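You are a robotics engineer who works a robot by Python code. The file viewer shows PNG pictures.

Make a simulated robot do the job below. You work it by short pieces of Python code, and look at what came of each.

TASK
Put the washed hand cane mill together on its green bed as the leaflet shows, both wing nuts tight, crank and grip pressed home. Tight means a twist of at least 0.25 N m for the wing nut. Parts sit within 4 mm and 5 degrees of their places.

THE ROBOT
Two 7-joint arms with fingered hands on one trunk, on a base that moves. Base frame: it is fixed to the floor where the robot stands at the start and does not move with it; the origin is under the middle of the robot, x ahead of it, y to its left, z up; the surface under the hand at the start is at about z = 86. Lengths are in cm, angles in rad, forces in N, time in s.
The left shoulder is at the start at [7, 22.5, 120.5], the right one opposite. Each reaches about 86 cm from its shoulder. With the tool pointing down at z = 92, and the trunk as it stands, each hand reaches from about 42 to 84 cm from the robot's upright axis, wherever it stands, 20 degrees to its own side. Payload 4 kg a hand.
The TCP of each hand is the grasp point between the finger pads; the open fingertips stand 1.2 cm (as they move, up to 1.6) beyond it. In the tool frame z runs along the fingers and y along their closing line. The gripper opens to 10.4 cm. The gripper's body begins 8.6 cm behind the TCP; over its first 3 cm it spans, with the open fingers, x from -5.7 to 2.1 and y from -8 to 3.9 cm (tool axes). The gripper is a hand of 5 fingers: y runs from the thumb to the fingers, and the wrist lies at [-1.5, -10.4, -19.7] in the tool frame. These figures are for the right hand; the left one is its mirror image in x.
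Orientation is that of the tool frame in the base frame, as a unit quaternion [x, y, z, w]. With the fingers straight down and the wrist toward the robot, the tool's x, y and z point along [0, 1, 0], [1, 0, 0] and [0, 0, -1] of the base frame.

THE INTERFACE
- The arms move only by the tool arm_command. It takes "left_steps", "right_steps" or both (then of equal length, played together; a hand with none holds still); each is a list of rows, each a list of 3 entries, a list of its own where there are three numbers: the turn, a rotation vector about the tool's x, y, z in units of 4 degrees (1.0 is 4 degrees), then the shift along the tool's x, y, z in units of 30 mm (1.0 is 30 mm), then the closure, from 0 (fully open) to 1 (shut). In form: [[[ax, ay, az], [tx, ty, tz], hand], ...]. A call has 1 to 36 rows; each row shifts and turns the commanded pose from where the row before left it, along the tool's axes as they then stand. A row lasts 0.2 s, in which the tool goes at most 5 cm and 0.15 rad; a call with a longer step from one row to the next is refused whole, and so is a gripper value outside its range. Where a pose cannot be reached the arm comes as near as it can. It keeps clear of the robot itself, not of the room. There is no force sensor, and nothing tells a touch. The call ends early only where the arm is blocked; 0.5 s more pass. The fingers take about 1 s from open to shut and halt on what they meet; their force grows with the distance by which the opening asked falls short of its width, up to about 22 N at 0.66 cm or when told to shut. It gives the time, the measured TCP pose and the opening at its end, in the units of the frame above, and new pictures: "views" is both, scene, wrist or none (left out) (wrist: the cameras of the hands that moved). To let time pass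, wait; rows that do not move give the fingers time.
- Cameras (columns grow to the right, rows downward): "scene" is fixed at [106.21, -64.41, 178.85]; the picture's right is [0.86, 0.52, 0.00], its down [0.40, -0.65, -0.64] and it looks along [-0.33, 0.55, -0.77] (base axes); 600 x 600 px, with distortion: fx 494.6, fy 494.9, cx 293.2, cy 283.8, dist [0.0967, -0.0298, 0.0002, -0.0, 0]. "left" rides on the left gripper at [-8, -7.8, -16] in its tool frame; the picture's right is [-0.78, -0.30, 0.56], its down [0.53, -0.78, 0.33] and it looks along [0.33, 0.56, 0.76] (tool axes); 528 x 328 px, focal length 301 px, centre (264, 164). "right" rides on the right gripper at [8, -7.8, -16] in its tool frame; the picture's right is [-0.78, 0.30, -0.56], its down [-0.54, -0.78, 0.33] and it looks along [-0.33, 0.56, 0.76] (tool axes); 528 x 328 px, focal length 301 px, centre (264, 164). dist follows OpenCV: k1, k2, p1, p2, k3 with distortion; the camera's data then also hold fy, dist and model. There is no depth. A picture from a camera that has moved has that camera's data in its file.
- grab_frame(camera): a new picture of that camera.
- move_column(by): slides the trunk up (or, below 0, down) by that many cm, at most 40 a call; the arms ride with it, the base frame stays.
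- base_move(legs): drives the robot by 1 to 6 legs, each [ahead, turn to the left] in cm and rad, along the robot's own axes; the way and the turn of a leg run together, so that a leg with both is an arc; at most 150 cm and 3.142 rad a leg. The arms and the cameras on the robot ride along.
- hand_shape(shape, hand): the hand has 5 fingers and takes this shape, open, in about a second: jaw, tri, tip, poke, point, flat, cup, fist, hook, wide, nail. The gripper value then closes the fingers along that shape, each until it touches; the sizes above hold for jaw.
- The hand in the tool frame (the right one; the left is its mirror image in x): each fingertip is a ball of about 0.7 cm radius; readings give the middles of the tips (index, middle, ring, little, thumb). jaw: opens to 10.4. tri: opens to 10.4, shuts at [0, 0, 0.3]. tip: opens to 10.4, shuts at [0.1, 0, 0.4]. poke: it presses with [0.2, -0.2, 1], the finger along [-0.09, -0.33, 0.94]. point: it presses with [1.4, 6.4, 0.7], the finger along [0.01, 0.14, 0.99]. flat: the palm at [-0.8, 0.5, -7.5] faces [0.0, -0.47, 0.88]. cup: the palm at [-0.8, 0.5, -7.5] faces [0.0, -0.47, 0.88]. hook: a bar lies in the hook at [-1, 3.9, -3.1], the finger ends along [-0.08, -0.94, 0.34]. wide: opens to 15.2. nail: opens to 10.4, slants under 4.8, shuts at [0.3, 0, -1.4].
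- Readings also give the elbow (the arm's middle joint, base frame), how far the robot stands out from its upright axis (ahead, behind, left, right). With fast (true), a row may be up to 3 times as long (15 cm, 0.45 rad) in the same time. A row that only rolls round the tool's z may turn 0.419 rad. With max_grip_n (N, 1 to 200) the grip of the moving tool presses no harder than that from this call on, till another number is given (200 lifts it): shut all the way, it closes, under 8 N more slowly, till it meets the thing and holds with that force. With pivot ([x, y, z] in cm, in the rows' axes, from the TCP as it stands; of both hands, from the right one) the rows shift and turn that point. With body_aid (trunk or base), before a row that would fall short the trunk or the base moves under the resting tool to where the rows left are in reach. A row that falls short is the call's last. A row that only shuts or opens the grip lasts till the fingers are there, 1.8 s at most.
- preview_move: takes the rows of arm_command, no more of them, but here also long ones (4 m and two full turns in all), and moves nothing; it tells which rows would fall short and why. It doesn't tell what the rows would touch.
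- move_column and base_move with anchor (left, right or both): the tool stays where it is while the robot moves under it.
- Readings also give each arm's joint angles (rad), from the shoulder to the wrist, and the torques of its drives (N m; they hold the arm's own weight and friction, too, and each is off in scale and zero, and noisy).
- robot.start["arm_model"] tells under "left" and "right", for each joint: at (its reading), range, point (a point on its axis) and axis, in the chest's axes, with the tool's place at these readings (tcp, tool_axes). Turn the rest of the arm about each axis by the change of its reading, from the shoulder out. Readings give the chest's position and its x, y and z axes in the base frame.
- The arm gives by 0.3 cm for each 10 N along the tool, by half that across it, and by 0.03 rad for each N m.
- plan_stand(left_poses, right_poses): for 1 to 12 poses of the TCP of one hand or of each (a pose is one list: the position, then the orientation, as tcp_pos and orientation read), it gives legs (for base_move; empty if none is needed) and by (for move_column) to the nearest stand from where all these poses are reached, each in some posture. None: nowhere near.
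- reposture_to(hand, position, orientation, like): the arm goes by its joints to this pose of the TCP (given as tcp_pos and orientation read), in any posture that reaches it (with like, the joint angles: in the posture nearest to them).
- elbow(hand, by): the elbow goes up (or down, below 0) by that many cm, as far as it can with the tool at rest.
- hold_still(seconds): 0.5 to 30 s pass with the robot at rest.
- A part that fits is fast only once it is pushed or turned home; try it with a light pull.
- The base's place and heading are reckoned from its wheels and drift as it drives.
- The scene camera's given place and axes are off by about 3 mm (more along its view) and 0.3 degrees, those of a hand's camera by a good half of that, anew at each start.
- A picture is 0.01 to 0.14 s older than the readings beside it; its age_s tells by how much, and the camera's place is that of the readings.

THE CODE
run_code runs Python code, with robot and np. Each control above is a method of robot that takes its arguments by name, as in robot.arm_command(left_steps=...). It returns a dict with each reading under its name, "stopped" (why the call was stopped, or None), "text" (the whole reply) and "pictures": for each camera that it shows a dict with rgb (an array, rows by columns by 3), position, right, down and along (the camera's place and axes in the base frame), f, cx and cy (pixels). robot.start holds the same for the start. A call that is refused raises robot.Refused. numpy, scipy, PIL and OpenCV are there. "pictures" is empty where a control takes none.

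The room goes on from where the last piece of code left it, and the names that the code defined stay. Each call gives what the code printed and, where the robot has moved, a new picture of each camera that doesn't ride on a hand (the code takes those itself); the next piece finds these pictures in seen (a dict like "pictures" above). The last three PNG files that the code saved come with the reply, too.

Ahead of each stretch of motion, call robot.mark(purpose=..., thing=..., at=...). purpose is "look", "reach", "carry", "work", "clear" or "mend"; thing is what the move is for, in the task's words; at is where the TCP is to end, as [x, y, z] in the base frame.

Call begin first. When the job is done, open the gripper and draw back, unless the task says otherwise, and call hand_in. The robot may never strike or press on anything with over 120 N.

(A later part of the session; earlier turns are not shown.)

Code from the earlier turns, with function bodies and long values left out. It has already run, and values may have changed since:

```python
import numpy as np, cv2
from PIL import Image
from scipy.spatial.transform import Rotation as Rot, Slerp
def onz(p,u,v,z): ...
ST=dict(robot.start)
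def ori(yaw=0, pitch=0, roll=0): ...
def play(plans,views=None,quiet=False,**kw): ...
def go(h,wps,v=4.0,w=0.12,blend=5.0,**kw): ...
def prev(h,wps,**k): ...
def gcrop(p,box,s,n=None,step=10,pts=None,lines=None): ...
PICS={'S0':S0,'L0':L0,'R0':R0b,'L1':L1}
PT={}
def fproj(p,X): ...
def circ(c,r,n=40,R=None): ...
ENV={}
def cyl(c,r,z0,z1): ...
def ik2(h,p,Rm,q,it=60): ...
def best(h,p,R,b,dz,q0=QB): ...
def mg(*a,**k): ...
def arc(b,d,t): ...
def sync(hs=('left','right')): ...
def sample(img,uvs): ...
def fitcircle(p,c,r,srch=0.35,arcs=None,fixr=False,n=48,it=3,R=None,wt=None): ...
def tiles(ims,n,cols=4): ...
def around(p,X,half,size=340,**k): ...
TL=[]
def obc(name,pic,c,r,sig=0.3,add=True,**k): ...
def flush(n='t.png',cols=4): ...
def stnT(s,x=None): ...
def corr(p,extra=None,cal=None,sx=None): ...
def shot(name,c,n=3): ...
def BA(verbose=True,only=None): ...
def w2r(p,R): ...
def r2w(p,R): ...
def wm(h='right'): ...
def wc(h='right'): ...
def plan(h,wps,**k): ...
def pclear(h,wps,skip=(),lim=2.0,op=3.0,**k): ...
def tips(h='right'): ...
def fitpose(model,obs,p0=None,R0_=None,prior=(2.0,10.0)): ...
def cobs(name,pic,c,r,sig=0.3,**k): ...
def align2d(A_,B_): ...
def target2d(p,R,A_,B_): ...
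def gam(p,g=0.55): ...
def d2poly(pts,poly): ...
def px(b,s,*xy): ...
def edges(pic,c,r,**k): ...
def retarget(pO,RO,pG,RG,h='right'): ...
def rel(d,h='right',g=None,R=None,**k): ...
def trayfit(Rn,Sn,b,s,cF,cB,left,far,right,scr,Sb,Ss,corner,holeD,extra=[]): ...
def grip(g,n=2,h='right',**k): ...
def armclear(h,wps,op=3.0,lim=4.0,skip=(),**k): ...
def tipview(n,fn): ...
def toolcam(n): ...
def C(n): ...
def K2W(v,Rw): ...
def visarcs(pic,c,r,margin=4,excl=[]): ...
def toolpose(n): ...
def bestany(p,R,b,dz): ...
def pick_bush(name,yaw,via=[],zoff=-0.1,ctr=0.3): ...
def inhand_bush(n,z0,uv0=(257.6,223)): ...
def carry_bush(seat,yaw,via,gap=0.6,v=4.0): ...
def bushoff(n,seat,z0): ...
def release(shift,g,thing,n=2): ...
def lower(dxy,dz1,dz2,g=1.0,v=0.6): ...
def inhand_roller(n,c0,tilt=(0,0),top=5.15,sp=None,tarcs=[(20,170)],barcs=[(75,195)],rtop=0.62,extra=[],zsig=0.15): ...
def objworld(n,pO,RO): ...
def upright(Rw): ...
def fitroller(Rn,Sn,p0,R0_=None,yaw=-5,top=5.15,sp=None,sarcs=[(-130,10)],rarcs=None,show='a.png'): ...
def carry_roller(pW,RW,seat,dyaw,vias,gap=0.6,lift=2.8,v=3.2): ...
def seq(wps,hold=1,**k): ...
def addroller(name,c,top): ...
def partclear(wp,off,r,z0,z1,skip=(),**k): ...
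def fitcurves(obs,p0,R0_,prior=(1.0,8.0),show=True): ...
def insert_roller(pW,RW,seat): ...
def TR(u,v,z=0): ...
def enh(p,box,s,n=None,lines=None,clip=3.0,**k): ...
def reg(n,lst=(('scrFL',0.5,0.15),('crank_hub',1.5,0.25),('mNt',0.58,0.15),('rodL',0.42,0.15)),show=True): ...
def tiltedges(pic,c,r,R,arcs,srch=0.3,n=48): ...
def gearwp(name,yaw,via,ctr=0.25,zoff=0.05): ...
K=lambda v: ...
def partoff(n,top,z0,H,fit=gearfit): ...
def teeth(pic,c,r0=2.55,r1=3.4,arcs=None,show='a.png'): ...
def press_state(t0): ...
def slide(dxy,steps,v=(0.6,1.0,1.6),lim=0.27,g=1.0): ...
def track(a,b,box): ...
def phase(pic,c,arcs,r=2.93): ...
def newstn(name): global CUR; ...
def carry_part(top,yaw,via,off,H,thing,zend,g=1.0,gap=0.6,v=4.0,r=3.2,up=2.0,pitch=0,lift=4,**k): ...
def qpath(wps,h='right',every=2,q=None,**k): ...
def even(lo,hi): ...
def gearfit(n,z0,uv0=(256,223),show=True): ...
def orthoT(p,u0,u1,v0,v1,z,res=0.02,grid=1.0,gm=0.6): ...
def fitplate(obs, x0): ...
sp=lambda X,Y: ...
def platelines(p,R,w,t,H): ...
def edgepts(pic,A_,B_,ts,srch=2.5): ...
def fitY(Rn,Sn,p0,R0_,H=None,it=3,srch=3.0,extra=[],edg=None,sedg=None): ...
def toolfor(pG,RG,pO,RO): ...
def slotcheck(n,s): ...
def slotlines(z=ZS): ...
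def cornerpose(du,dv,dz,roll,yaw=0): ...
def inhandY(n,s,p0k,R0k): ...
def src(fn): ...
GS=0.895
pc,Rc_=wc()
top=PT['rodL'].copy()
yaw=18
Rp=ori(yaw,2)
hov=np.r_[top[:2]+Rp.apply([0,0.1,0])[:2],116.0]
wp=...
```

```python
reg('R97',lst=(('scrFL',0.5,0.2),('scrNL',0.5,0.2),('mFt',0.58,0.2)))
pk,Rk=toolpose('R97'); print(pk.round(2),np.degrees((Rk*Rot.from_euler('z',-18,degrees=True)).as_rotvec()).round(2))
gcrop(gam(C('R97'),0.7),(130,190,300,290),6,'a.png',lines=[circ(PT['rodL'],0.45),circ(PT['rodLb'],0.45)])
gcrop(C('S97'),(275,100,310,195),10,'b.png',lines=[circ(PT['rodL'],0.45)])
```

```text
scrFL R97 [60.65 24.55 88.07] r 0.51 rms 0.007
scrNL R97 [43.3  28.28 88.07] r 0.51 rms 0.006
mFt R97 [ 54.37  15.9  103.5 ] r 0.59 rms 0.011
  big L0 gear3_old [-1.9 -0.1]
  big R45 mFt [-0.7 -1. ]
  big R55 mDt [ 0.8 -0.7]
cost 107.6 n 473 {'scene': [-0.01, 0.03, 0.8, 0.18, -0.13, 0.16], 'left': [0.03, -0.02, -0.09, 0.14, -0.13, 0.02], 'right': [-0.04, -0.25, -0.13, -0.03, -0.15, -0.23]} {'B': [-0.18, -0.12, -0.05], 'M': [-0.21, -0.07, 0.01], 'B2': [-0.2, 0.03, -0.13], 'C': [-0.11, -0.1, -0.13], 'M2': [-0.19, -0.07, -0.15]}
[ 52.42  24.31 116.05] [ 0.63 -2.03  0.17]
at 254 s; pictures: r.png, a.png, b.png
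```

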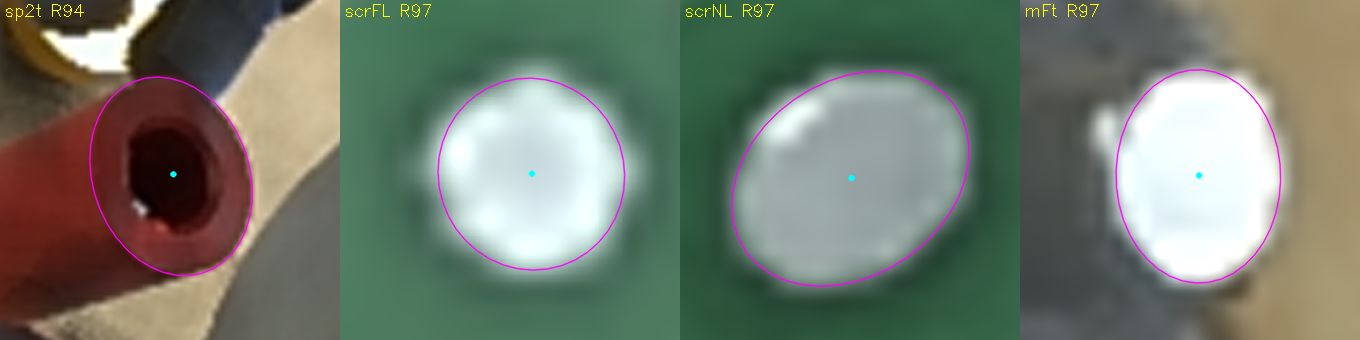

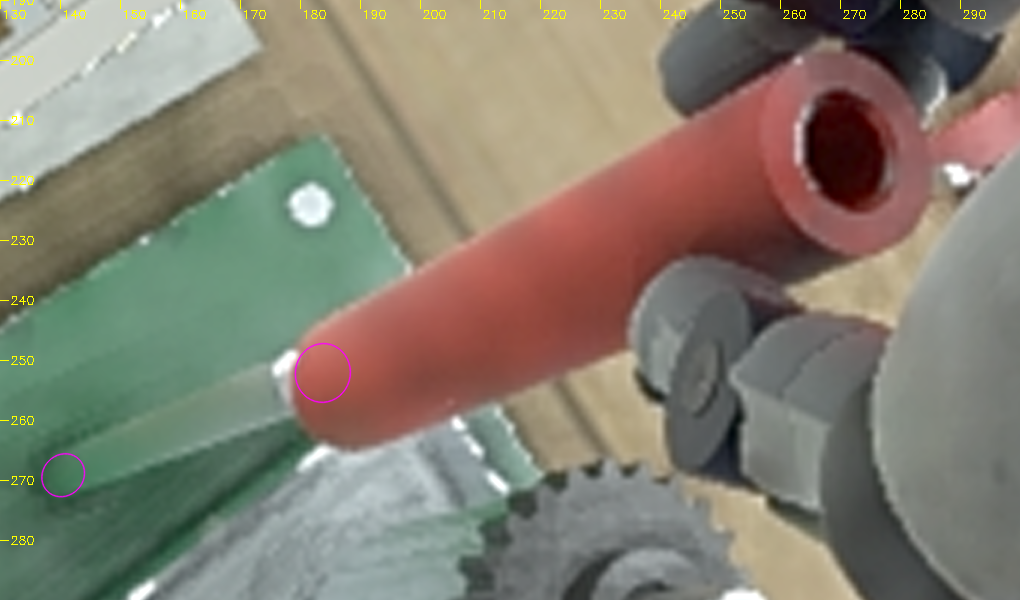

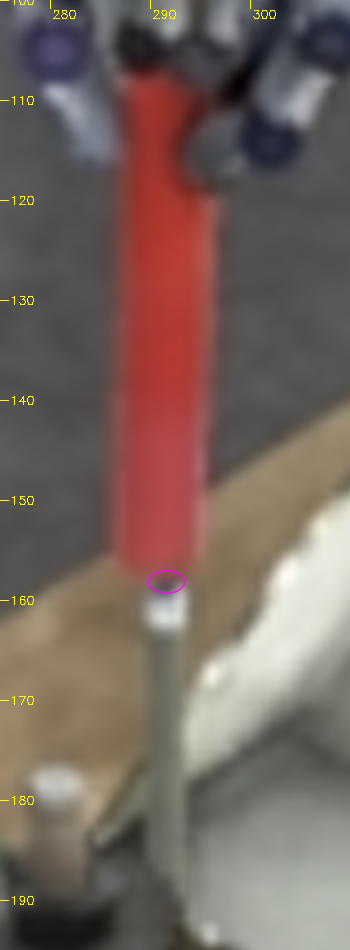

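```python
LS=13.22; RS=1.05
def silpts(pic,p,R,r,z0,z1,n=10,srch=3.0,sides=(1,-1)):
    cam=C(pic); a=R.apply([0,0,1]); d=p-cam['position']; d=d-a*(d@a); D=np.linalg.norm(d); d/=D; s=np.cross(a,d); out=[]
    for sg in sides:
        o=r*(sg*s*np.sqrt(1-(r/D)**2)-d*r/D)
        out.append(edgepts(pic,p+o+a*z0,p+o+a*z1,np.linspace(0,1,n),srch=srch))
    return np.concatenate(out)
def spfit(n,s,p0,R0,it=2,zlo=-12.5,zhi=-4.0,bottom=True):
    p,R=p0,R0
    for k in range(it):
        cam=C(n); d=R.inv().apply(cam['position']-p); a0=np.degrees(np.arctan2(d[1],d[0]))
        obs=[(circ([0,0,0],RS),n,tiltedges(n,p,RS,R,[(0,360)],srch=0.3 if k==0 else 0.15),0.7),
             (RS,n,silpts(n,p,R,RS,zlo,zhi,srch=4.0 if k==0 else 2.0),0.5)]
        if bottom: obs.append((circ([0,0,-LS],RS),n,tiltedges(n,p+R.apply([0,0,-LS]),RS,R,[(a0-70,a0+70)],srch=0.35 if k==0 else 0.2),0.6))
        if s: obs.append((RS,s,silpts(s,p,R,RS,zlo,zhi,srch=2.0),0.8))
        p,R=fitcurves(obs,p,R,prior=(1.0,np.array([8,8,0.01])),show=k==it-1)
    b=p+R.apply([0,0,-LS])
    ln=[circ(p,RS,R=R),circ(b,RS,R=R)]
    TL.append(around(C(n),(p*0.6+b*0.4),4.5,size=600,lines=ln))
    if s: TL.append(around(C(s),(p+b)/2,8,size=600,lines=ln))
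    flush('t.png',2); return p,R,b
ptop=onz(C('R97'),271,215,pk[2]+1.55)
ps_,Rs_,bs_=spfit('R97','S97',ptop,Rot.identity(),it=3)
print('bottom',bs_.round(2),'rod',PT['rodL'].round(2),'d',(bs_-PT['rodL']).round(2))
```

```text
pose [ 52.36  24.47 117.7 ] euler zyx [-0.01  0.66 -1.79] sd [0.05 0.03 0.07 0.1  0.15 0.01] rms [1.0, 1.1, 1.1, 0.5]
bottom [ 52.21  24.05 104.49] rod [ 52.36  24.31 103.37] d [-0.15 -0.25  1.12]
at 254 s; pictures: t.png
```

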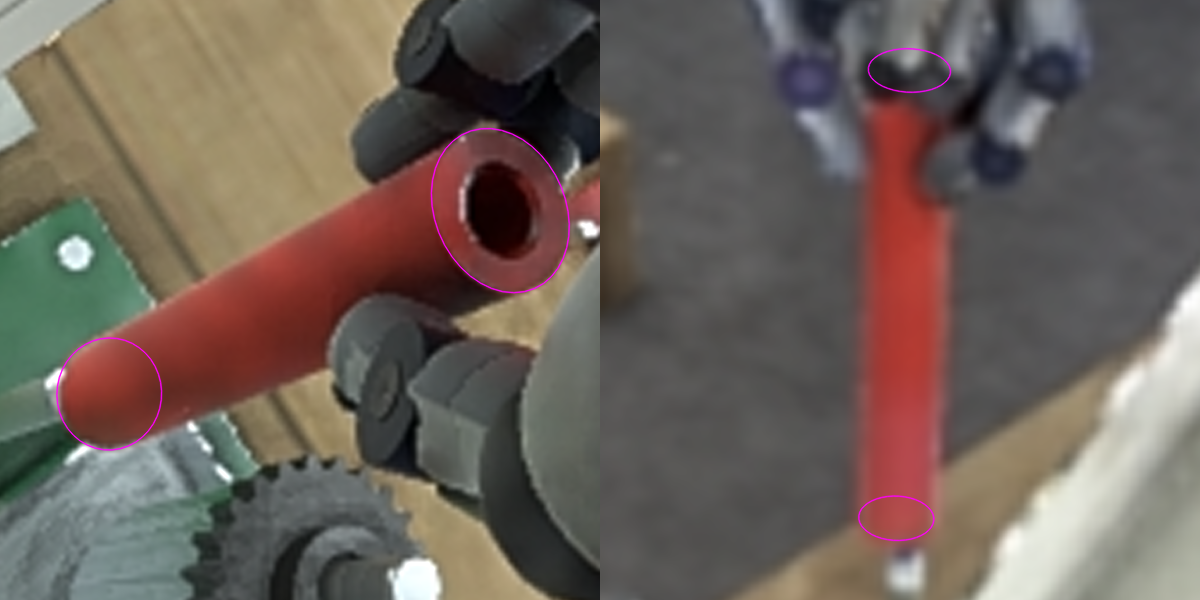

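```python
rod=PT['rodL']
pn,Rn=retarget(bs_,Rs_,np.array([rod[0],rod[1],rod[2]+0.5]),Rot.identity())
print(pn.round(2),wc()[0].round(2))
t0=np.array(ST['right_joint torques'])
seq([(pn,Rn,GS),(pn-[0,0,1.5],Rn,GS)],v=0.5,hold=1)
print(press_state(t0)); even(1,2.2)
shot('R98','right'); shot('S98','scene')
gcrop(gam(C('R98'),0.7),(130,190,300,290),6,'a.png')
```

```text
[ 52.48  24.23 115.39] [ 52.46  24.34 116.  ]
t=255.1 right tcp [ 52.63  24.27 113.87] err [ 0.02 -0.14 -0.02] rot err [ 0.1 -0.2  0.1] w 1.57
(array([-0.28, -0.82, -0.2 , -0.45, -0.15,  0.17,  0.01]), -0.02)
even True 1.57 [[0.9, 1.31, 0.39], [-0.91, 1.22, 0.35], [0.01, -1.47, 0.16]]
at 255 s; pictures: scene, a.png
```

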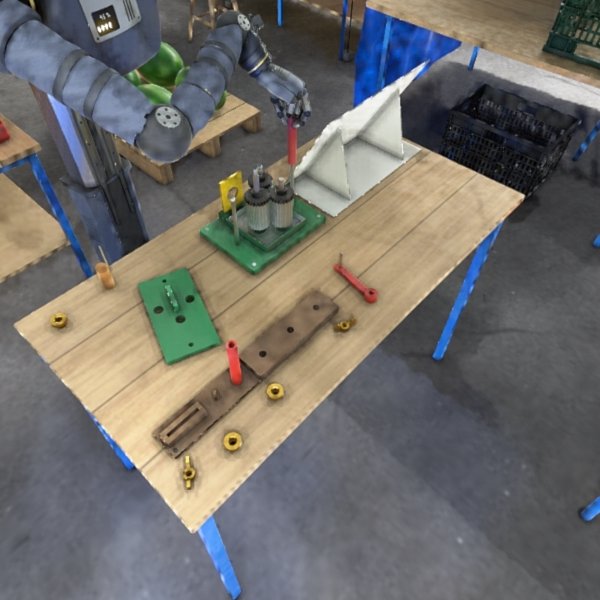

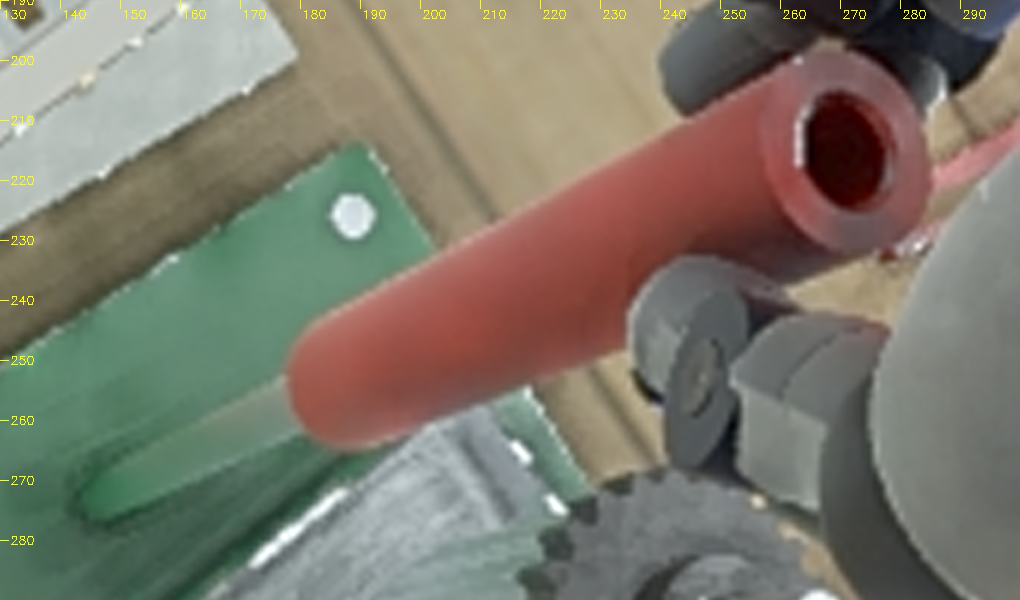

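```python
ok=slide([0,0],[14.75],v=(1.8,),g=GS) if False else None
pc,Rc_=wc(); t0=np.array(ST['right_joint torques'])
go('right',[(pc-[0,0,13.6],Rc_,GS,1.8),(pc-[0,0,14.85],Rc_,GS,0.5)],v=1.8,blend=0.1)
print(press_state(t0)); even(1,2.2)
shot('R99','right'); shot('S99','scene')
Image.fromarray(cv2.resize(gam(C('R99'),0.7)['rgb'],None,fx=2,fy=2,interpolation=cv2.INTER_CUBIC)).save('a.png')
```

```text
t=257.8 right tcp [52.68 24.36 99.46] err [ 0.07 -0.05  0.42] rot err [ 0.3 -0.3  0.2] w 1.58
(array([-3.82,  0.95, -3.15, -0.86,  0.95, -0.31, -0.06]), 0.42)
even True 1.58 [[0.9, 1.31, 0.39], [-0.9, 1.19, 0.24], [0.01, -1.47, 0.16]]
at 258 s; pictures: scene, a.png
```

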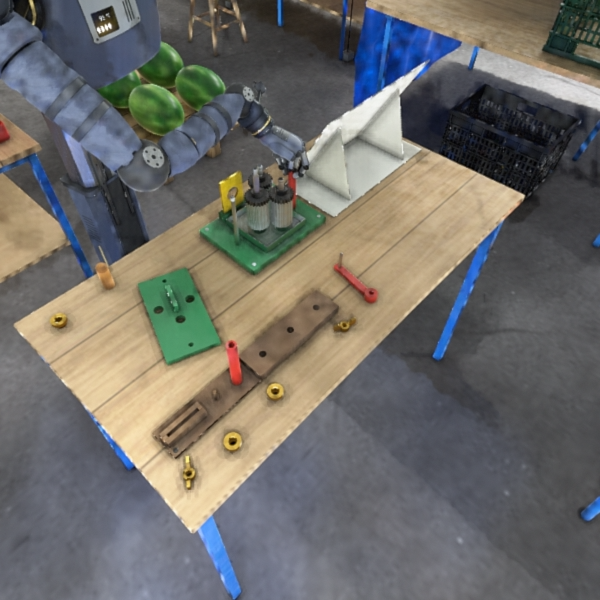

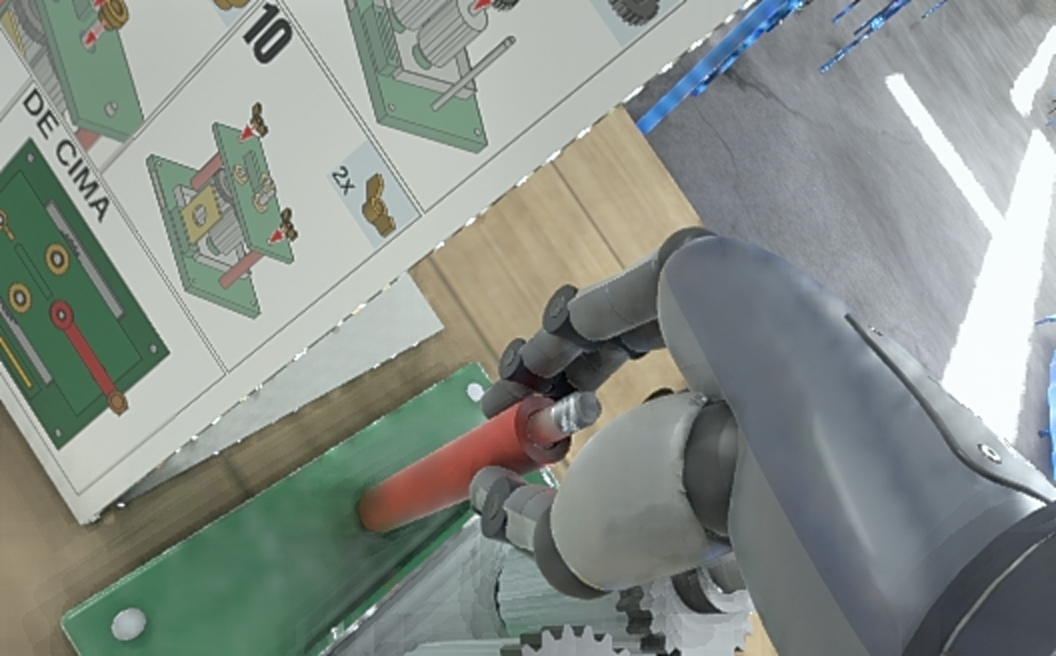

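```python
reg('R99',lst=(('scrFL',0.5,0.2),('scrNL',0.5,0.2)),show=False)
pk,Rk=toolpose('R99'); print(pk.round(2))
rod=PT['rodL']
gcrop(gam(C('R99'),0.7),(245,180,315,245),14,'a.png',lines=[circ([rod[0],rod[1],101.18],1.05),circ(rod,0.4)])
gcrop(gam(C('R99'),0.8),(0,0,230,240),4.5,'b.png',step=None)
```

```text
scrFL R99 [60.61 24.54 88.07] r 0.50 rms 0.008
scrNL R99 [43.34 28.31 88.06] r 0.50 rms 0.005
  big L0 gear3_old [-1.9 -0.2]
  big R45 mFt [-0.7 -1. ]
  big R55 mDt [ 0.8 -0.7]
cost 107.7 n 477 {'scene': [-0.01, 0.03, 0.8, 0.18, -0.13, 0.16], 'left': [0.03, -0.02, -0.08, 0.14, -0.13, 0.02], 'right': [-0.04, -0.25, -0.13, -0.03, -0.15, -0.23]} {'B': [-0.18, -0.13, -0.05], 'M': [-0.21, -0.07, 0.0], 'B2': [-0.21, 0.03, -0.14], 'C': [-0.11, -0.1, -0.13], 'M2': [-0.19, -0.07, -0.15]}
[52.47 24.15 99.49]
at 258 s; pictures: a.png, b.png
```

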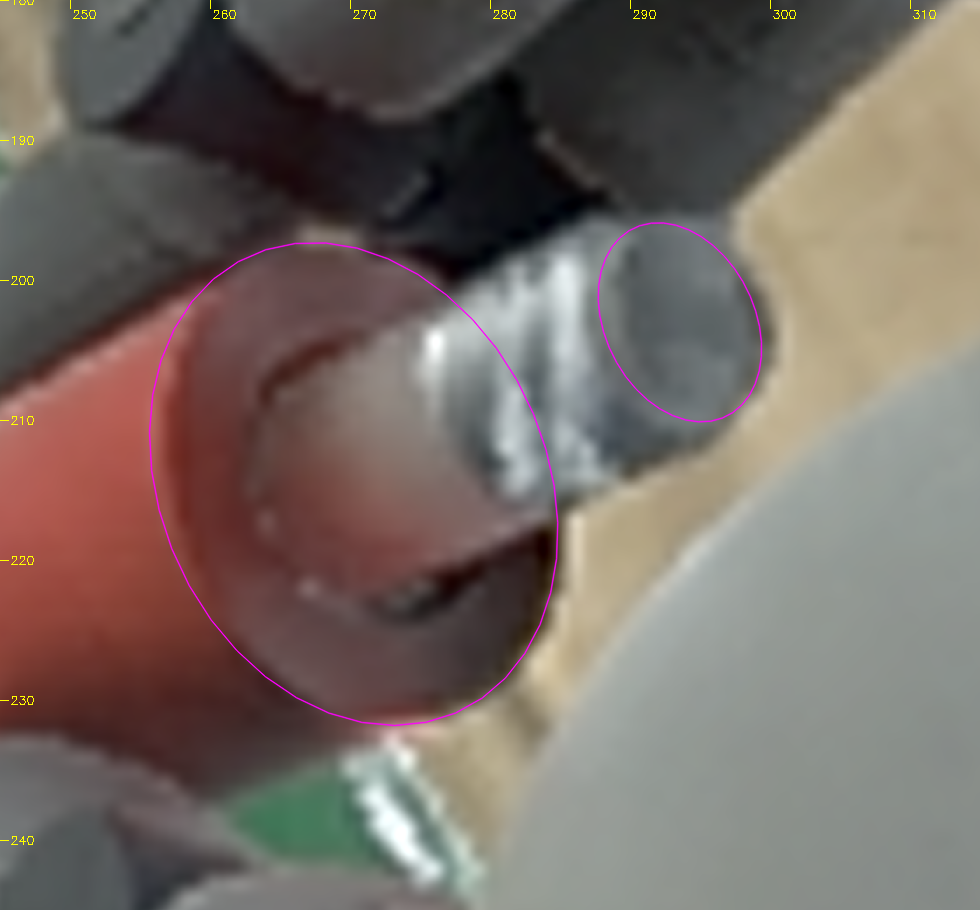

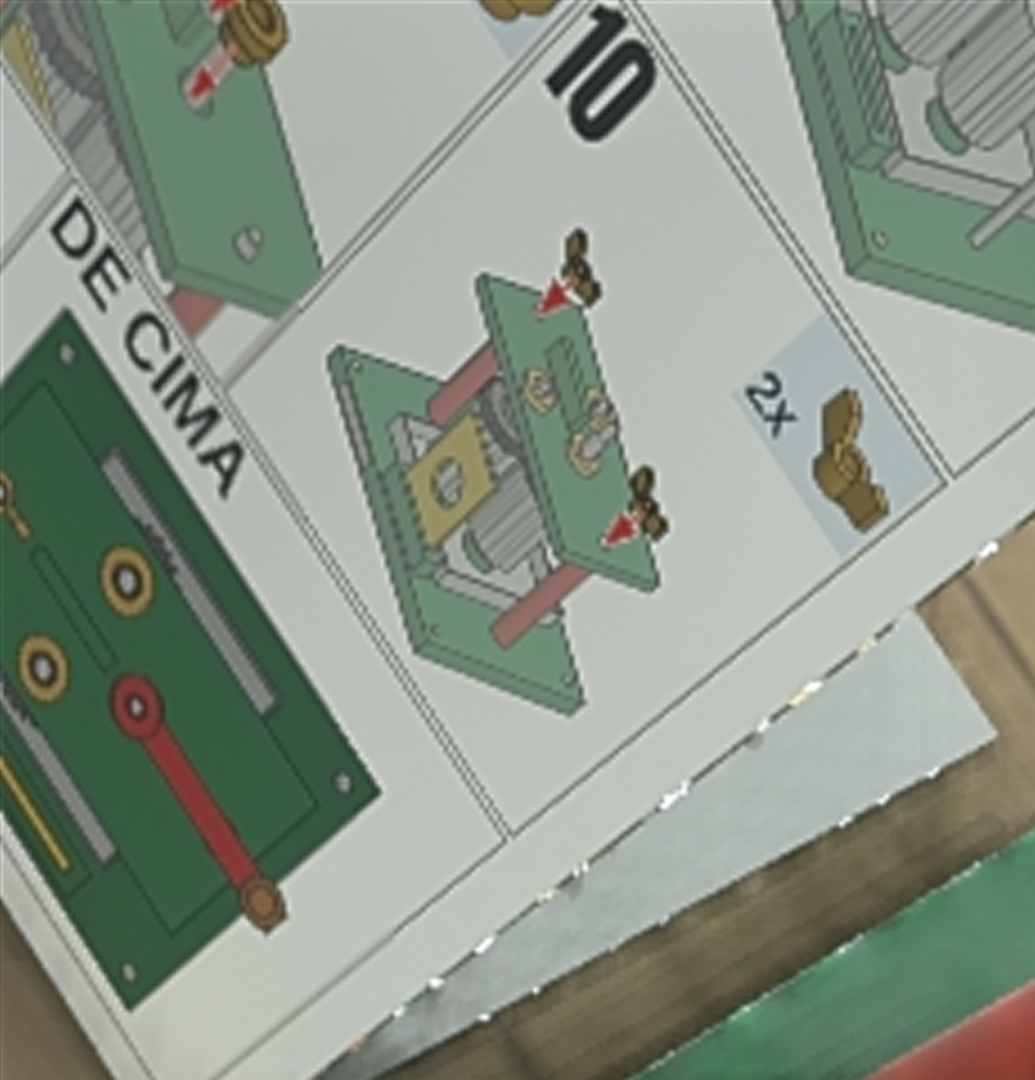

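```python
pk7,Rk7=toolpose('R97'); ax=Rk7.inv().apply(Rs_.apply([0,0,1])); tp=Rk7.inv().apply(ps_-pk7); offS=tp+ax*(-0.3-tp[2])/ax[2]; print('axis at grip height',offS.round(2),ax.round(3))
ENV['spL']=cyl(PT['rodL'],1.05,88,101.2)
pc,Rc_=wc(); b=PT['sp1t']; Rg=ori(-8,2)
t=np.array([b[0]-0.2,b[1]+0.0,98.35])
wp=[(pc+[0,0,0.4],Rc_,0.70,0.6),(pc+[0,0,7],Rc_,0.66,2.5),([62,8,111],ori(10,2),0.62,4.0),(t+[0,1,6.5],Rg,0.62,4.0),(t+[0,0,3.5],Rg,0.64,2.0),(t,Rg,0.68,1.3)]
armclear('right',wp,op=4,blend=3,skip=('rodL','spL','sp1')); prev('right',wp,blend=3)
```

```text
axis at grip height [-0.06  0.11 -0.3 ] [0.058 0.026 0.998]
Traceback (most recent call last):
  File "code198", line 7, in <module>
    armclear('right',wp,op=4,blend=3,skip=('rodL','spL','sp1')); prev('right',wp,blend=3)
    ~~~~~~~~^^^^^^^^^^^^^^^^^^^^^^^^^^^^^^^^^^^^^^^^^^^^^^^^^^^
  File "code45", line 16, in armclear
    q,err,P_=ik2(h,A_@(p-ch),A_@R.as_matrix(),q,20); el=A_.T@P_[3]+ch; mm=min(mm,np.min(np.minimum(q-AMn[h]['lo'],AMn[h]['hi']-q)))
             ~~~^^^^^^^^^^^^^^^^^^^^^^^^^^^^^^^^^^^
  File "code17", line 14, in ik2
    a,b,J,P_=fkj(h,q); e_=np.r_[p-a,20*Rot.from_matrix(Rm@b.T).as_rotvec()]
             ~~~^^^^^
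  File "code17", line 8, in fkj
    P_.append(R@m['pt'][i]+t);A_.append(R@m['ax'][i]);Ri=rod(m['ax'][i],q[i]-m['at'][i]);t=t+R@(m['pt'][i]-Ri@m['pt'][i]);R=R@Ri
                                                         ~~~^^^^^^^^^^^^^^^^^^^^^^^^^^^^
TypeError: 'numpy.ndarray' object is not callable
at 258 s; pictures: none, as the robot has not moved
```

```python
def rod(a,t):
    a=np.asarray(a,float); K=np.array([[0,-a[2],a[1]],[a[2],0,-a[0]],[-a[1],a[0],0]]); return np.eye(3)+np.sin(t)*K+(1-np.cos(t))*K@K
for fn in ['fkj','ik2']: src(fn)
armclear('right',wp,op=4,blend=3,skip=('rodL','spL','sp1')); prev('right',wp,blend=3)
```

```text
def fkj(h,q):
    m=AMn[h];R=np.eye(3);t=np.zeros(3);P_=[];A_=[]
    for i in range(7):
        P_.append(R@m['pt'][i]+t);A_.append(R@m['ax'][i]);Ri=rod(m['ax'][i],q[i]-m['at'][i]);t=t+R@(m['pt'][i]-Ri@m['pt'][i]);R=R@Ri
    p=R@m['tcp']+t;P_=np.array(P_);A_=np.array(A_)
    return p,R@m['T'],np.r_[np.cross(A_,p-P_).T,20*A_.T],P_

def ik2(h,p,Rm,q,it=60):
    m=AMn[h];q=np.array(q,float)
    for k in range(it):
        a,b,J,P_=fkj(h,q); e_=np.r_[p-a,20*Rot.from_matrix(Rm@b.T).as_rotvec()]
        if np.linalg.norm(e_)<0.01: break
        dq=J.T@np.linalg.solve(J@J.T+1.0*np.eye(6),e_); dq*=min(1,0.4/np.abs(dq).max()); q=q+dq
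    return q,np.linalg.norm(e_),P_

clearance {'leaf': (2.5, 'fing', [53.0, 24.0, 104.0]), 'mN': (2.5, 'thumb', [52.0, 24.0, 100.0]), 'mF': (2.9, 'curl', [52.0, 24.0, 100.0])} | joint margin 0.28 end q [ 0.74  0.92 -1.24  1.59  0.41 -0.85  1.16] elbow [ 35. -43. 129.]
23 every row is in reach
at 258 s; pictures: scene
```

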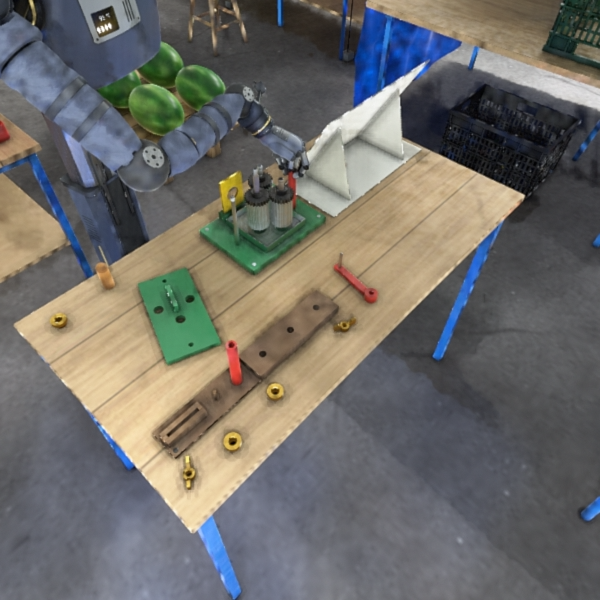

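```python
release([0,0,0.4],0.70,'spacer',n=2)
print(ST['right_grip_width'])
if ST['right_grip_width']>2.8:
    robot.mark(purpose='reach',thing='spacer',at=[float(x) for x in t])
    go('right',wp[1:],blend=3)
    shot('R100','right'); shot('S100','scene')
    Image.fromarray(cv2.resize(gam(C('R100'),0.7)['rgb'],None,fx=2,fy=2,interpolation=cv2.INTER_CUBIC)).save('a.png')
    print(ST['right_joint angles'],ST['right_elbow'],ST['right_fingertips'])
```

```text
t=258.7 right tcp [52.73 24.15 99.33] err [ 0.12 -0.26 -0.11] rot err [ 0.1 -0.2  0.1] w 2.85
2.85
t=263.8 right tcp [ 70.31 -26.59  98.37] err [ 0.24 -0.25  0.02] rot err [ 0.  -0.   0.5] w 3.23
[0.735, 0.918, -1.225, 1.588, 0.424, -0.84, 1.133] [35.04, -43.42, 128.55] [[0.87, 2.33, 0.35], [-0.85, 2.28, 0.39], [-2.52, -0.71, -5.51], [-3.63, -0.93, -6.25], [0.03, -2.33, 0.28]]
at 264 s; pictures: scene, a.png
```

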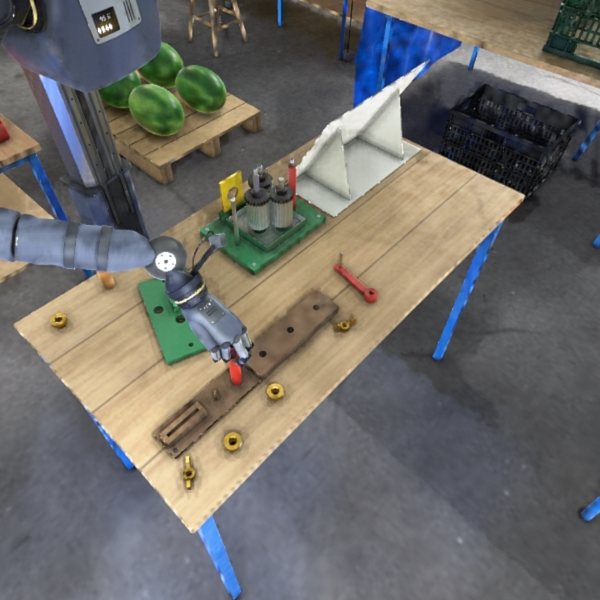

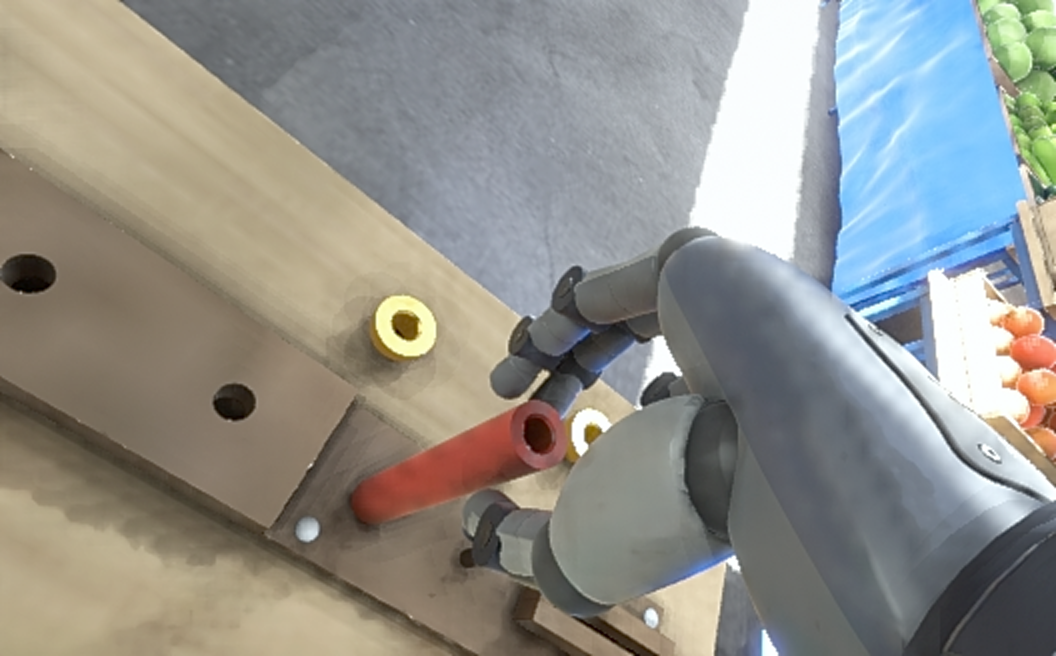

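```python
k='R100_t'; ptop=onz(C(k),269,218,1.6)
pS,RS_,bS=spfit(k,None,ptop,Rot.from_euler('y',2,degrees=True),it=3)
a_=RS_.apply([0,0,1]); o_=pS+a_*(-0.3-pS[2])/a_[2]; print('axis at grip height',o_.round(2),'wanted',offS.round(2))
# right rod in earlier pictures
rr=np.array([48.1,4.7,103.37]); TL.clear()
for n in PICS:
    if PICS[n]['cam']=='scene': continue
    p=C(n); u,v=fproj(p,rr)[0]; d=(rr-p['position'])@p['along']
    if 8<u<520 and 8<v<320 and 5<d<45 and not (u>275 and v>115) :
        im=around(p,rr,1.5,size=200,lines=[circ(rr,0.42)]); cv2.putText(im,'%s %d'%(n,d),(4,16),0,0.55,(255,255,0),1); TL.append(im)
print(len(TL)); flush('a.png',cols=7)
```

```text
pose [-0.13  0.27  1.7 ] euler zyx [-0.01  2.   -0.14] sd [0.04 0.04 0.08 0.13 0.13 0.01] rms [0.9, 0.9, 1.2]
axis at grip height [-0.2   0.27 -0.3 ] wanted [-0.06  0.11 -0.3 ]
0
Traceback (most recent call last):
  File "code201", line 12, in <module>
    print(len(TL)); flush('a.png',cols=7)
                    ~~~~~^^^^^^^^^^^^^^^^
  File "code23", line 35, in flush
    tiles(TL,n,cols); TL.clear()
    ~~~~~^^^^^^^^^^^
  File "code23", line 22, in tiles
    h=max(i.shape[0] for i in ims);w=max(i.shape[1] for i in ims); rows=-(-len(ims)//cols); T=np.zeros((rows*h,min(cols,len(ims))*w,3),np.uint8)
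ValueError: max() iterable argument is empty
at 264 s; pictures: t.png
```

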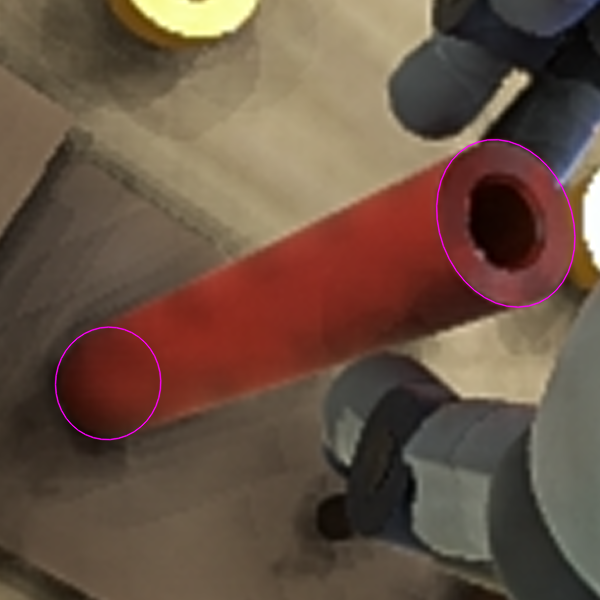

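```python
TL.clear()
cs=np.mean([PT[k] for k in ('scrFL','scrFR','scrNL','scrNR')],0); vv_=(PT['scrFL']+PT['scrNL']-PT['scrFR']-PT['scrNR'])/2; vv_[2]=0; print(np.linalg.norm(vv_)); vv_/=np.linalg.norm(vv_)
rodR=PT['rodL']-2*((PT['rodL']-cs)@vv_)*vv_; print('rodR by symmetry',rodR.round(2),np.linalg.norm(rodR-PT['rodL']))
pc,Rc_=wc(); tg=pc+Rc_.apply([0.16,-0.14,0]); c=w2r(tg,Rc_)
play({'right':[(c[0],c[1],0.76),(c[0],c[1],0.84),(c[0],c[1],GS),(c[0],c[1],GS)]})
ok=even(1.3,2.0)
ENV.pop('sp1',None); pc,Rc_=wc()
Rp=ori(5,2)*Rot.identity()
hov=np.r_[rodR[:2],115.8]-K2W(np.array([offS[0],offS[1],0]),Rp)*[1,1,0]
wp=[(pc+[0,0,3],Rc_,GS,1.5),(pc+[0,0,9],Rc_,GS,3.0),([60,-10,117],ori(0,2),GS,4.0),(hov+[0.8,-2,1.3],Rp,GS,3.0),(hov,Rp,GS,1.2)]
armclear('right',wp+[(np.r_[hov[:2],99.4],Rp,GS)],op=3,blend=3,skip=('rodR',)); partclear(wp,np.zeros(3),1.1,-11.7,1.6,blend=3); prev('right',wp+[(np.r_[hov[:2],99.4],Rp,GS)],blend=3)
```

```text
23.993070126007453
rodR by symmetry [ 48.13   4.78 103.37] 19.97712607182523
t=265.7 right tcp [ 70.28 -26.45  98.41] err [ 0.33 -0.29  0.06] rot err [ 0.  -0.   0.3] w 1.37
even True 1.37 [[0.9, 1.35, 0.44], [-0.88, 1.31, 0.3], [0.03, -1.28, 0.23]]
clearance {'mD': (2.5, 'fing', [48.0, 5.0, 100.0])} | joint margin -0.01 end q [ 0.74  0.38 -1.71  2.05  0.   -1.6   1.63] elbow [ 41. -28. 121.]
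part clearance {}
25 every row is in reach
at 266 s; pictures: scene
```

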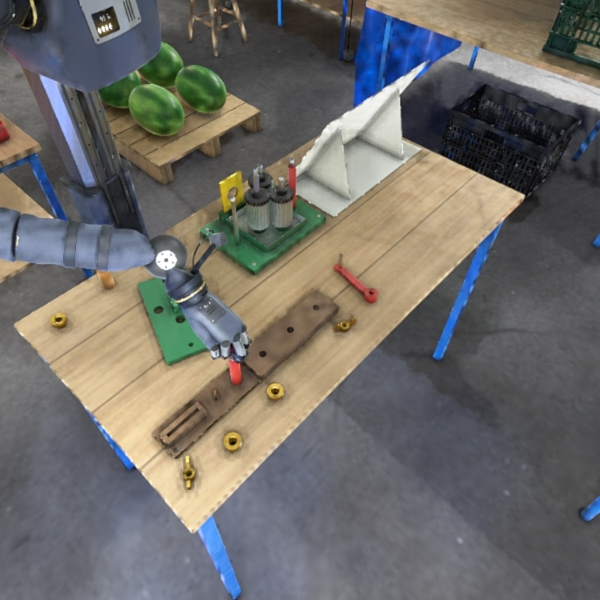

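```python
Rp=ori(22,2)
hov=np.r_[rodR[:2],115.8]-K2W(np.array([offS[0],offS[1],0]),Rp)*[1,1,0]
wp=[(pc+[0,0,3],Rc_,GS,1.5),(pc+[0,0,9],Rc_,GS,3.0),([60,-10,116.5],ori(10,2),GS,4.0),(hov+[0.8,-2,1.0],Rp,GS,3.0),(hov,Rp,GS,1.2)]
armclear('right',wp+[(np.r_[hov[:2],99.4],Rp,GS)],op=3,blend=3,skip=('rodR',))
if prev('right',wp+[(np.r_[hov[:2],99.4],Rp,GS)],blend=3):
    robot.mark(purpose='carry',thing='spacer',at=[float(hov[0]),float(hov[1]),99.4])
    go('right',wp,blend=3); even(1.2,2.0); print(ST['right_joint angles'],ST['right_elbow'],ST['chest position'])
    shot('R101','right'); shot('S101','scene')
    Image.fromarray(cv2.resize(gam(C('R101'),0.7)['rgb'],None,fx=2,fy=2,interpolation=cv2.INTER_CUBIC)).save('a.png')
```

```text
clearance {'mD': (1.8, 'fing', [48.0, 5.0, 99.0])} | joint margin 0.08 end q [ 0.72  0.49 -1.66  2.09  0.01 -1.35  1.34] elbow [ 40. -32. 121.]
25 every row is in reach
t=269.9 right tcp [ 48.69   4.73 115.83] err [ 0.28 -0.13  0.03] rot err [ 0.1 -0.1  0.4] w 1.43
even True 1.43 [[0.9, 1.26, 0.37], [-0.95, 1.36, 0.41], [-0.06, -1.46, 0.21]]
[0.937, 0.433, -1.415, 2.409, 0.387, -1.747, 1.274] [45.26, -30.08, 126.05] [13.26, 4.61, 144.09]
at 270 s; pictures: scene, a.png
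```

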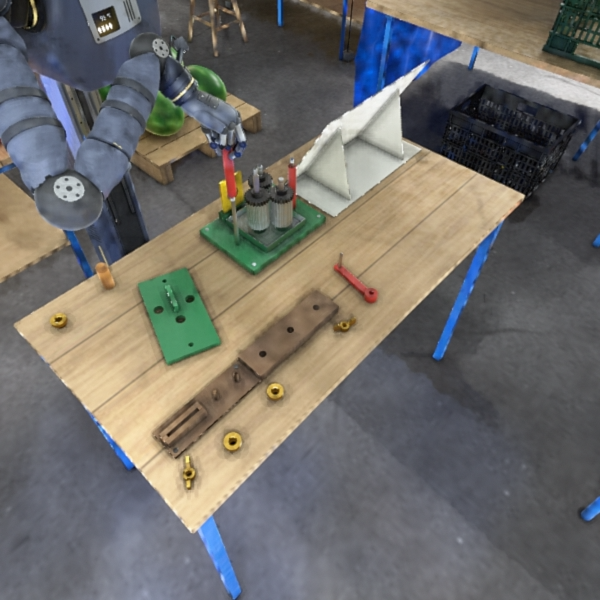

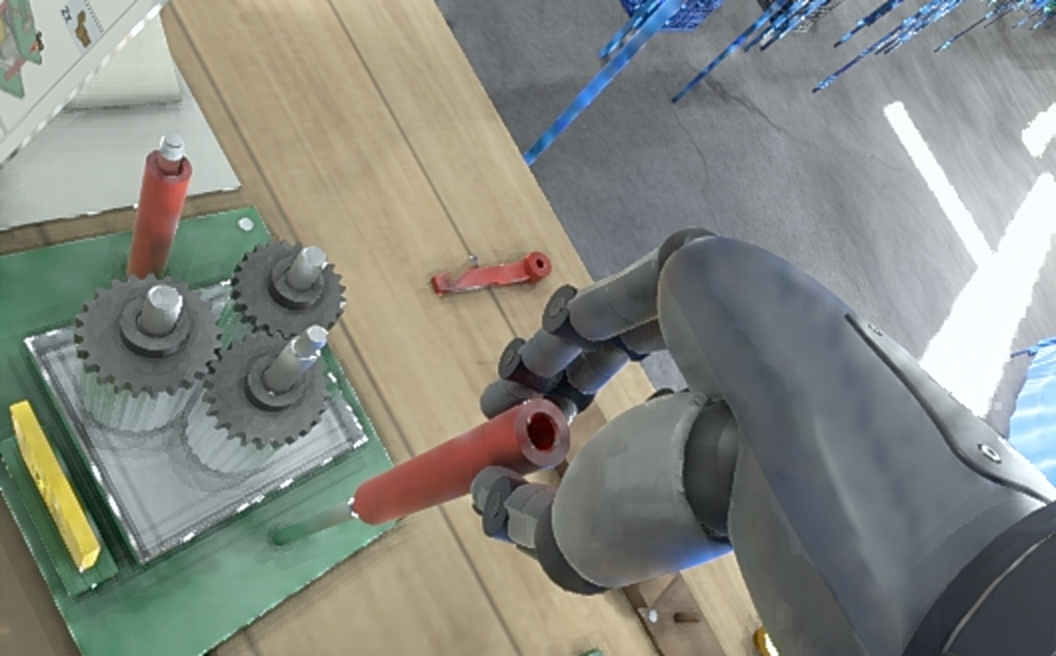

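```python
reg('R101',lst=(('scrFL',0.5,0.2),('crank_hub',1.5,0.25),('mFt',0.58,0.15),('mNt',0.58,0.15),('rodL',0.42,0.15)))
pk,Rk=toolpose('R101'); print(pk.round(2))
ptop=onz(C('R101'),271,216,pk[2]+1.65)
ps_,Rs_,bs_=spfit('R101','S101',ptop,Rot.identity(),it=3)
print('bottom',bs_.round(2),'d',(bs_-rodR).round(2))
a=gcrop(gam(C('R101'),0.8),(120,150,180,210),10,None,lines=[circ(PT['mDt'],0.4)])
b=gcrop(gam(C('R101'),0.8),(130,230,200,290),10,None,lines=[circ(rodR,0.42),circ(np.r_[rodR[:2],87.97],0.5)])
tiles([a,b],'a.png',2)
```

```text
scrFL R101 [60.64 24.59 88.07] r 0.50 rms 0.011
crank_hub R101 [84.08  8.02 87.91] r 1.48 rms 0.012
mFt R101 [ 54.31  16.03 103.51] r 0.59 rms 0.014
mNt R101 [ 47.16  17.56 103.54] r 0.59 rms 0.012
rodL R101 [ 52.37  24.25 103.37] r 0.43 rms 0.012
  big L0 gear3_old [-1.9 -0.1]
  big R45 mFt [-0.8 -0.9]
  big R55 mDt [ 0.8 -0.7]
cost 110.4 n 487 {'scene': [-0.01, 0.04, 0.81, 0.18, -0.13, 0.16], 'left': [0.03, -0.03, -0.08, 0.15, -0.13, 0.02], 'right': [-0.04, -0.24, -0.12, -0.04, -0.14, -0.23]} {'B': [-0.19, -0.13, -0.05], 'M': [-0.22, -0.07, 0.01], 'B2': [-0.21, 0.03, -0.13], 'C': [-0.12, -0.09, -0.14], 'M2': [-0.19, -0.08, -0.15]}
[ 48.3    4.54 115.91]
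pose [ 48.32   4.61 117.39] euler zyx [-0.    0.38 -0.19] sd [0.05 0.02 0.07 0.09 0.15 0.01] rms [0.7, 0.7, 0.8, 0.5]
bottom [ 48.23   4.57 104.17] d [ 0.1  -0.21  0.8 ]
at 270 s; pictures: r.png, t.png, a.png
```

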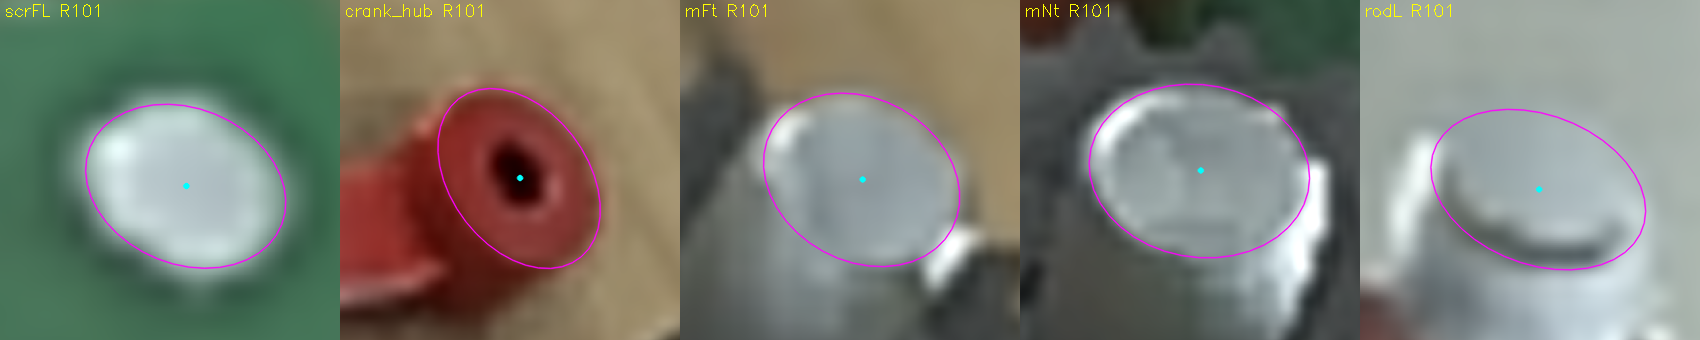

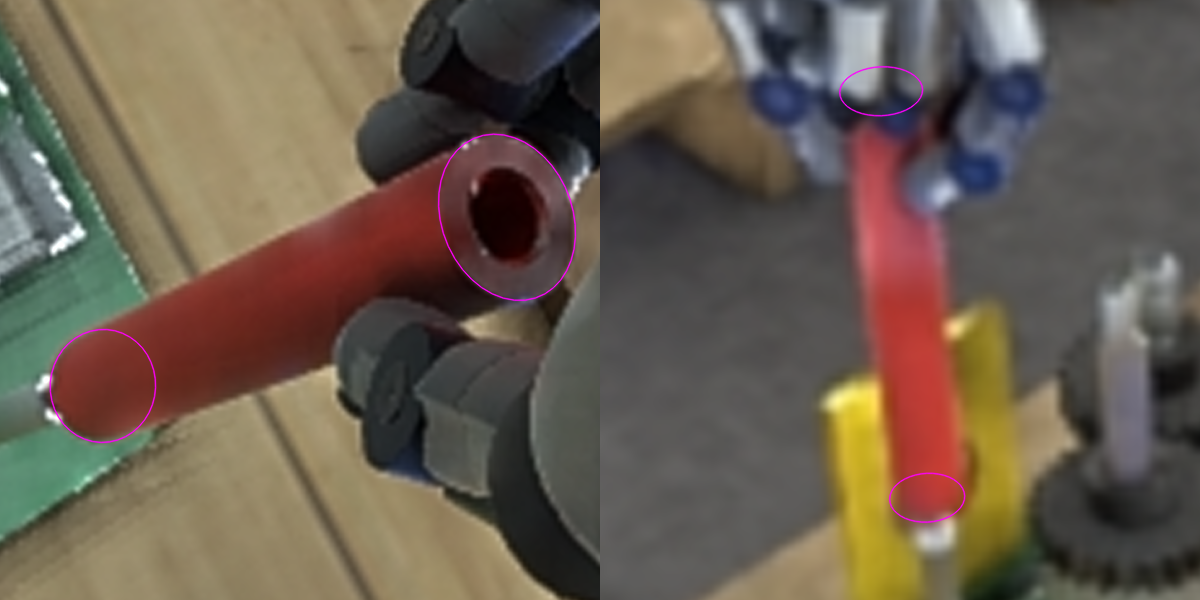

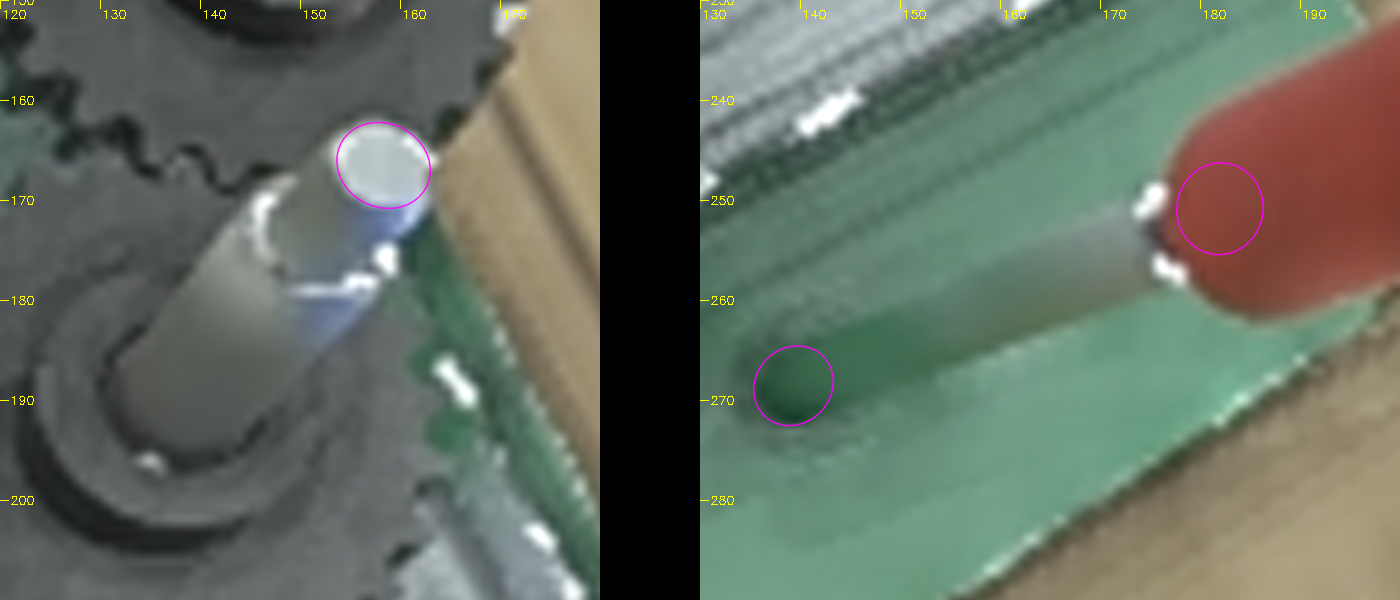

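```python
PT['rodR']=rodR
pc,Rc_=wc(); pn=pc+[-0.12,0.22,-0.35]
t0=np.array(ST['right_joint torques'])
seq([(pn,Rc_,GS),(pn-[0,0,1.45],Rc_,GS)],v=0.5,hold=1)
dt,ez=press_state(t0); print(dt,ez)
shot('R102','right'); gcrop(gam(C('R102'),0.7),(130,190,300,290),6,'a.png')
if ez<0.2 and dt[4]<0.5:
    pc,Rc_=wc(); zb=bs_[2]-1.8; d=zb-87.97+0.08; print('to go',d)
    go('right',[(pc-[0,0,d-1.2],Rc_,GS,1.8),(pc-[0,0,d],Rc_,GS,0.5)],v=1.8,blend=0.1)
    print(press_state(t0)); even(1,2.2)
    shot('R103','right'); shot('S103','scene')
    Image.fromarray(cv2.resize(gam(C('R103'),0.7)['rgb'],None,fx=2,fy=2,interpolation=cv2.INTER_CUBIC)).save('b.png')
```

```text
t=272.0 right tcp [ 48.44   5.03 114.04] err [ 0.15 -0.05  0.04] rot err [ 0.1 -0.1  0.4] w 1.43
[ 0.49 -0.84 -0.02  0.07  0.08 -0.2   0.06] 0.04
to go 14.480475403588075
t=274.5 right tcp [48.36  4.9  99.51] err [ 0.07 -0.18 -0.01] rot err [ 0.1 -0.1  0.4] w 1.43
(array([-2.04, -0.24, -0.66,  1.19,  0.17, -0.04,  0.02]), -0.01)
even True 1.43 [[0.9, 1.26, 0.37], [-0.95, 1.36, 0.41], [-0.03, -1.51, 0.3]]
at 275 s; pictures: scene, a.png, b.png
```

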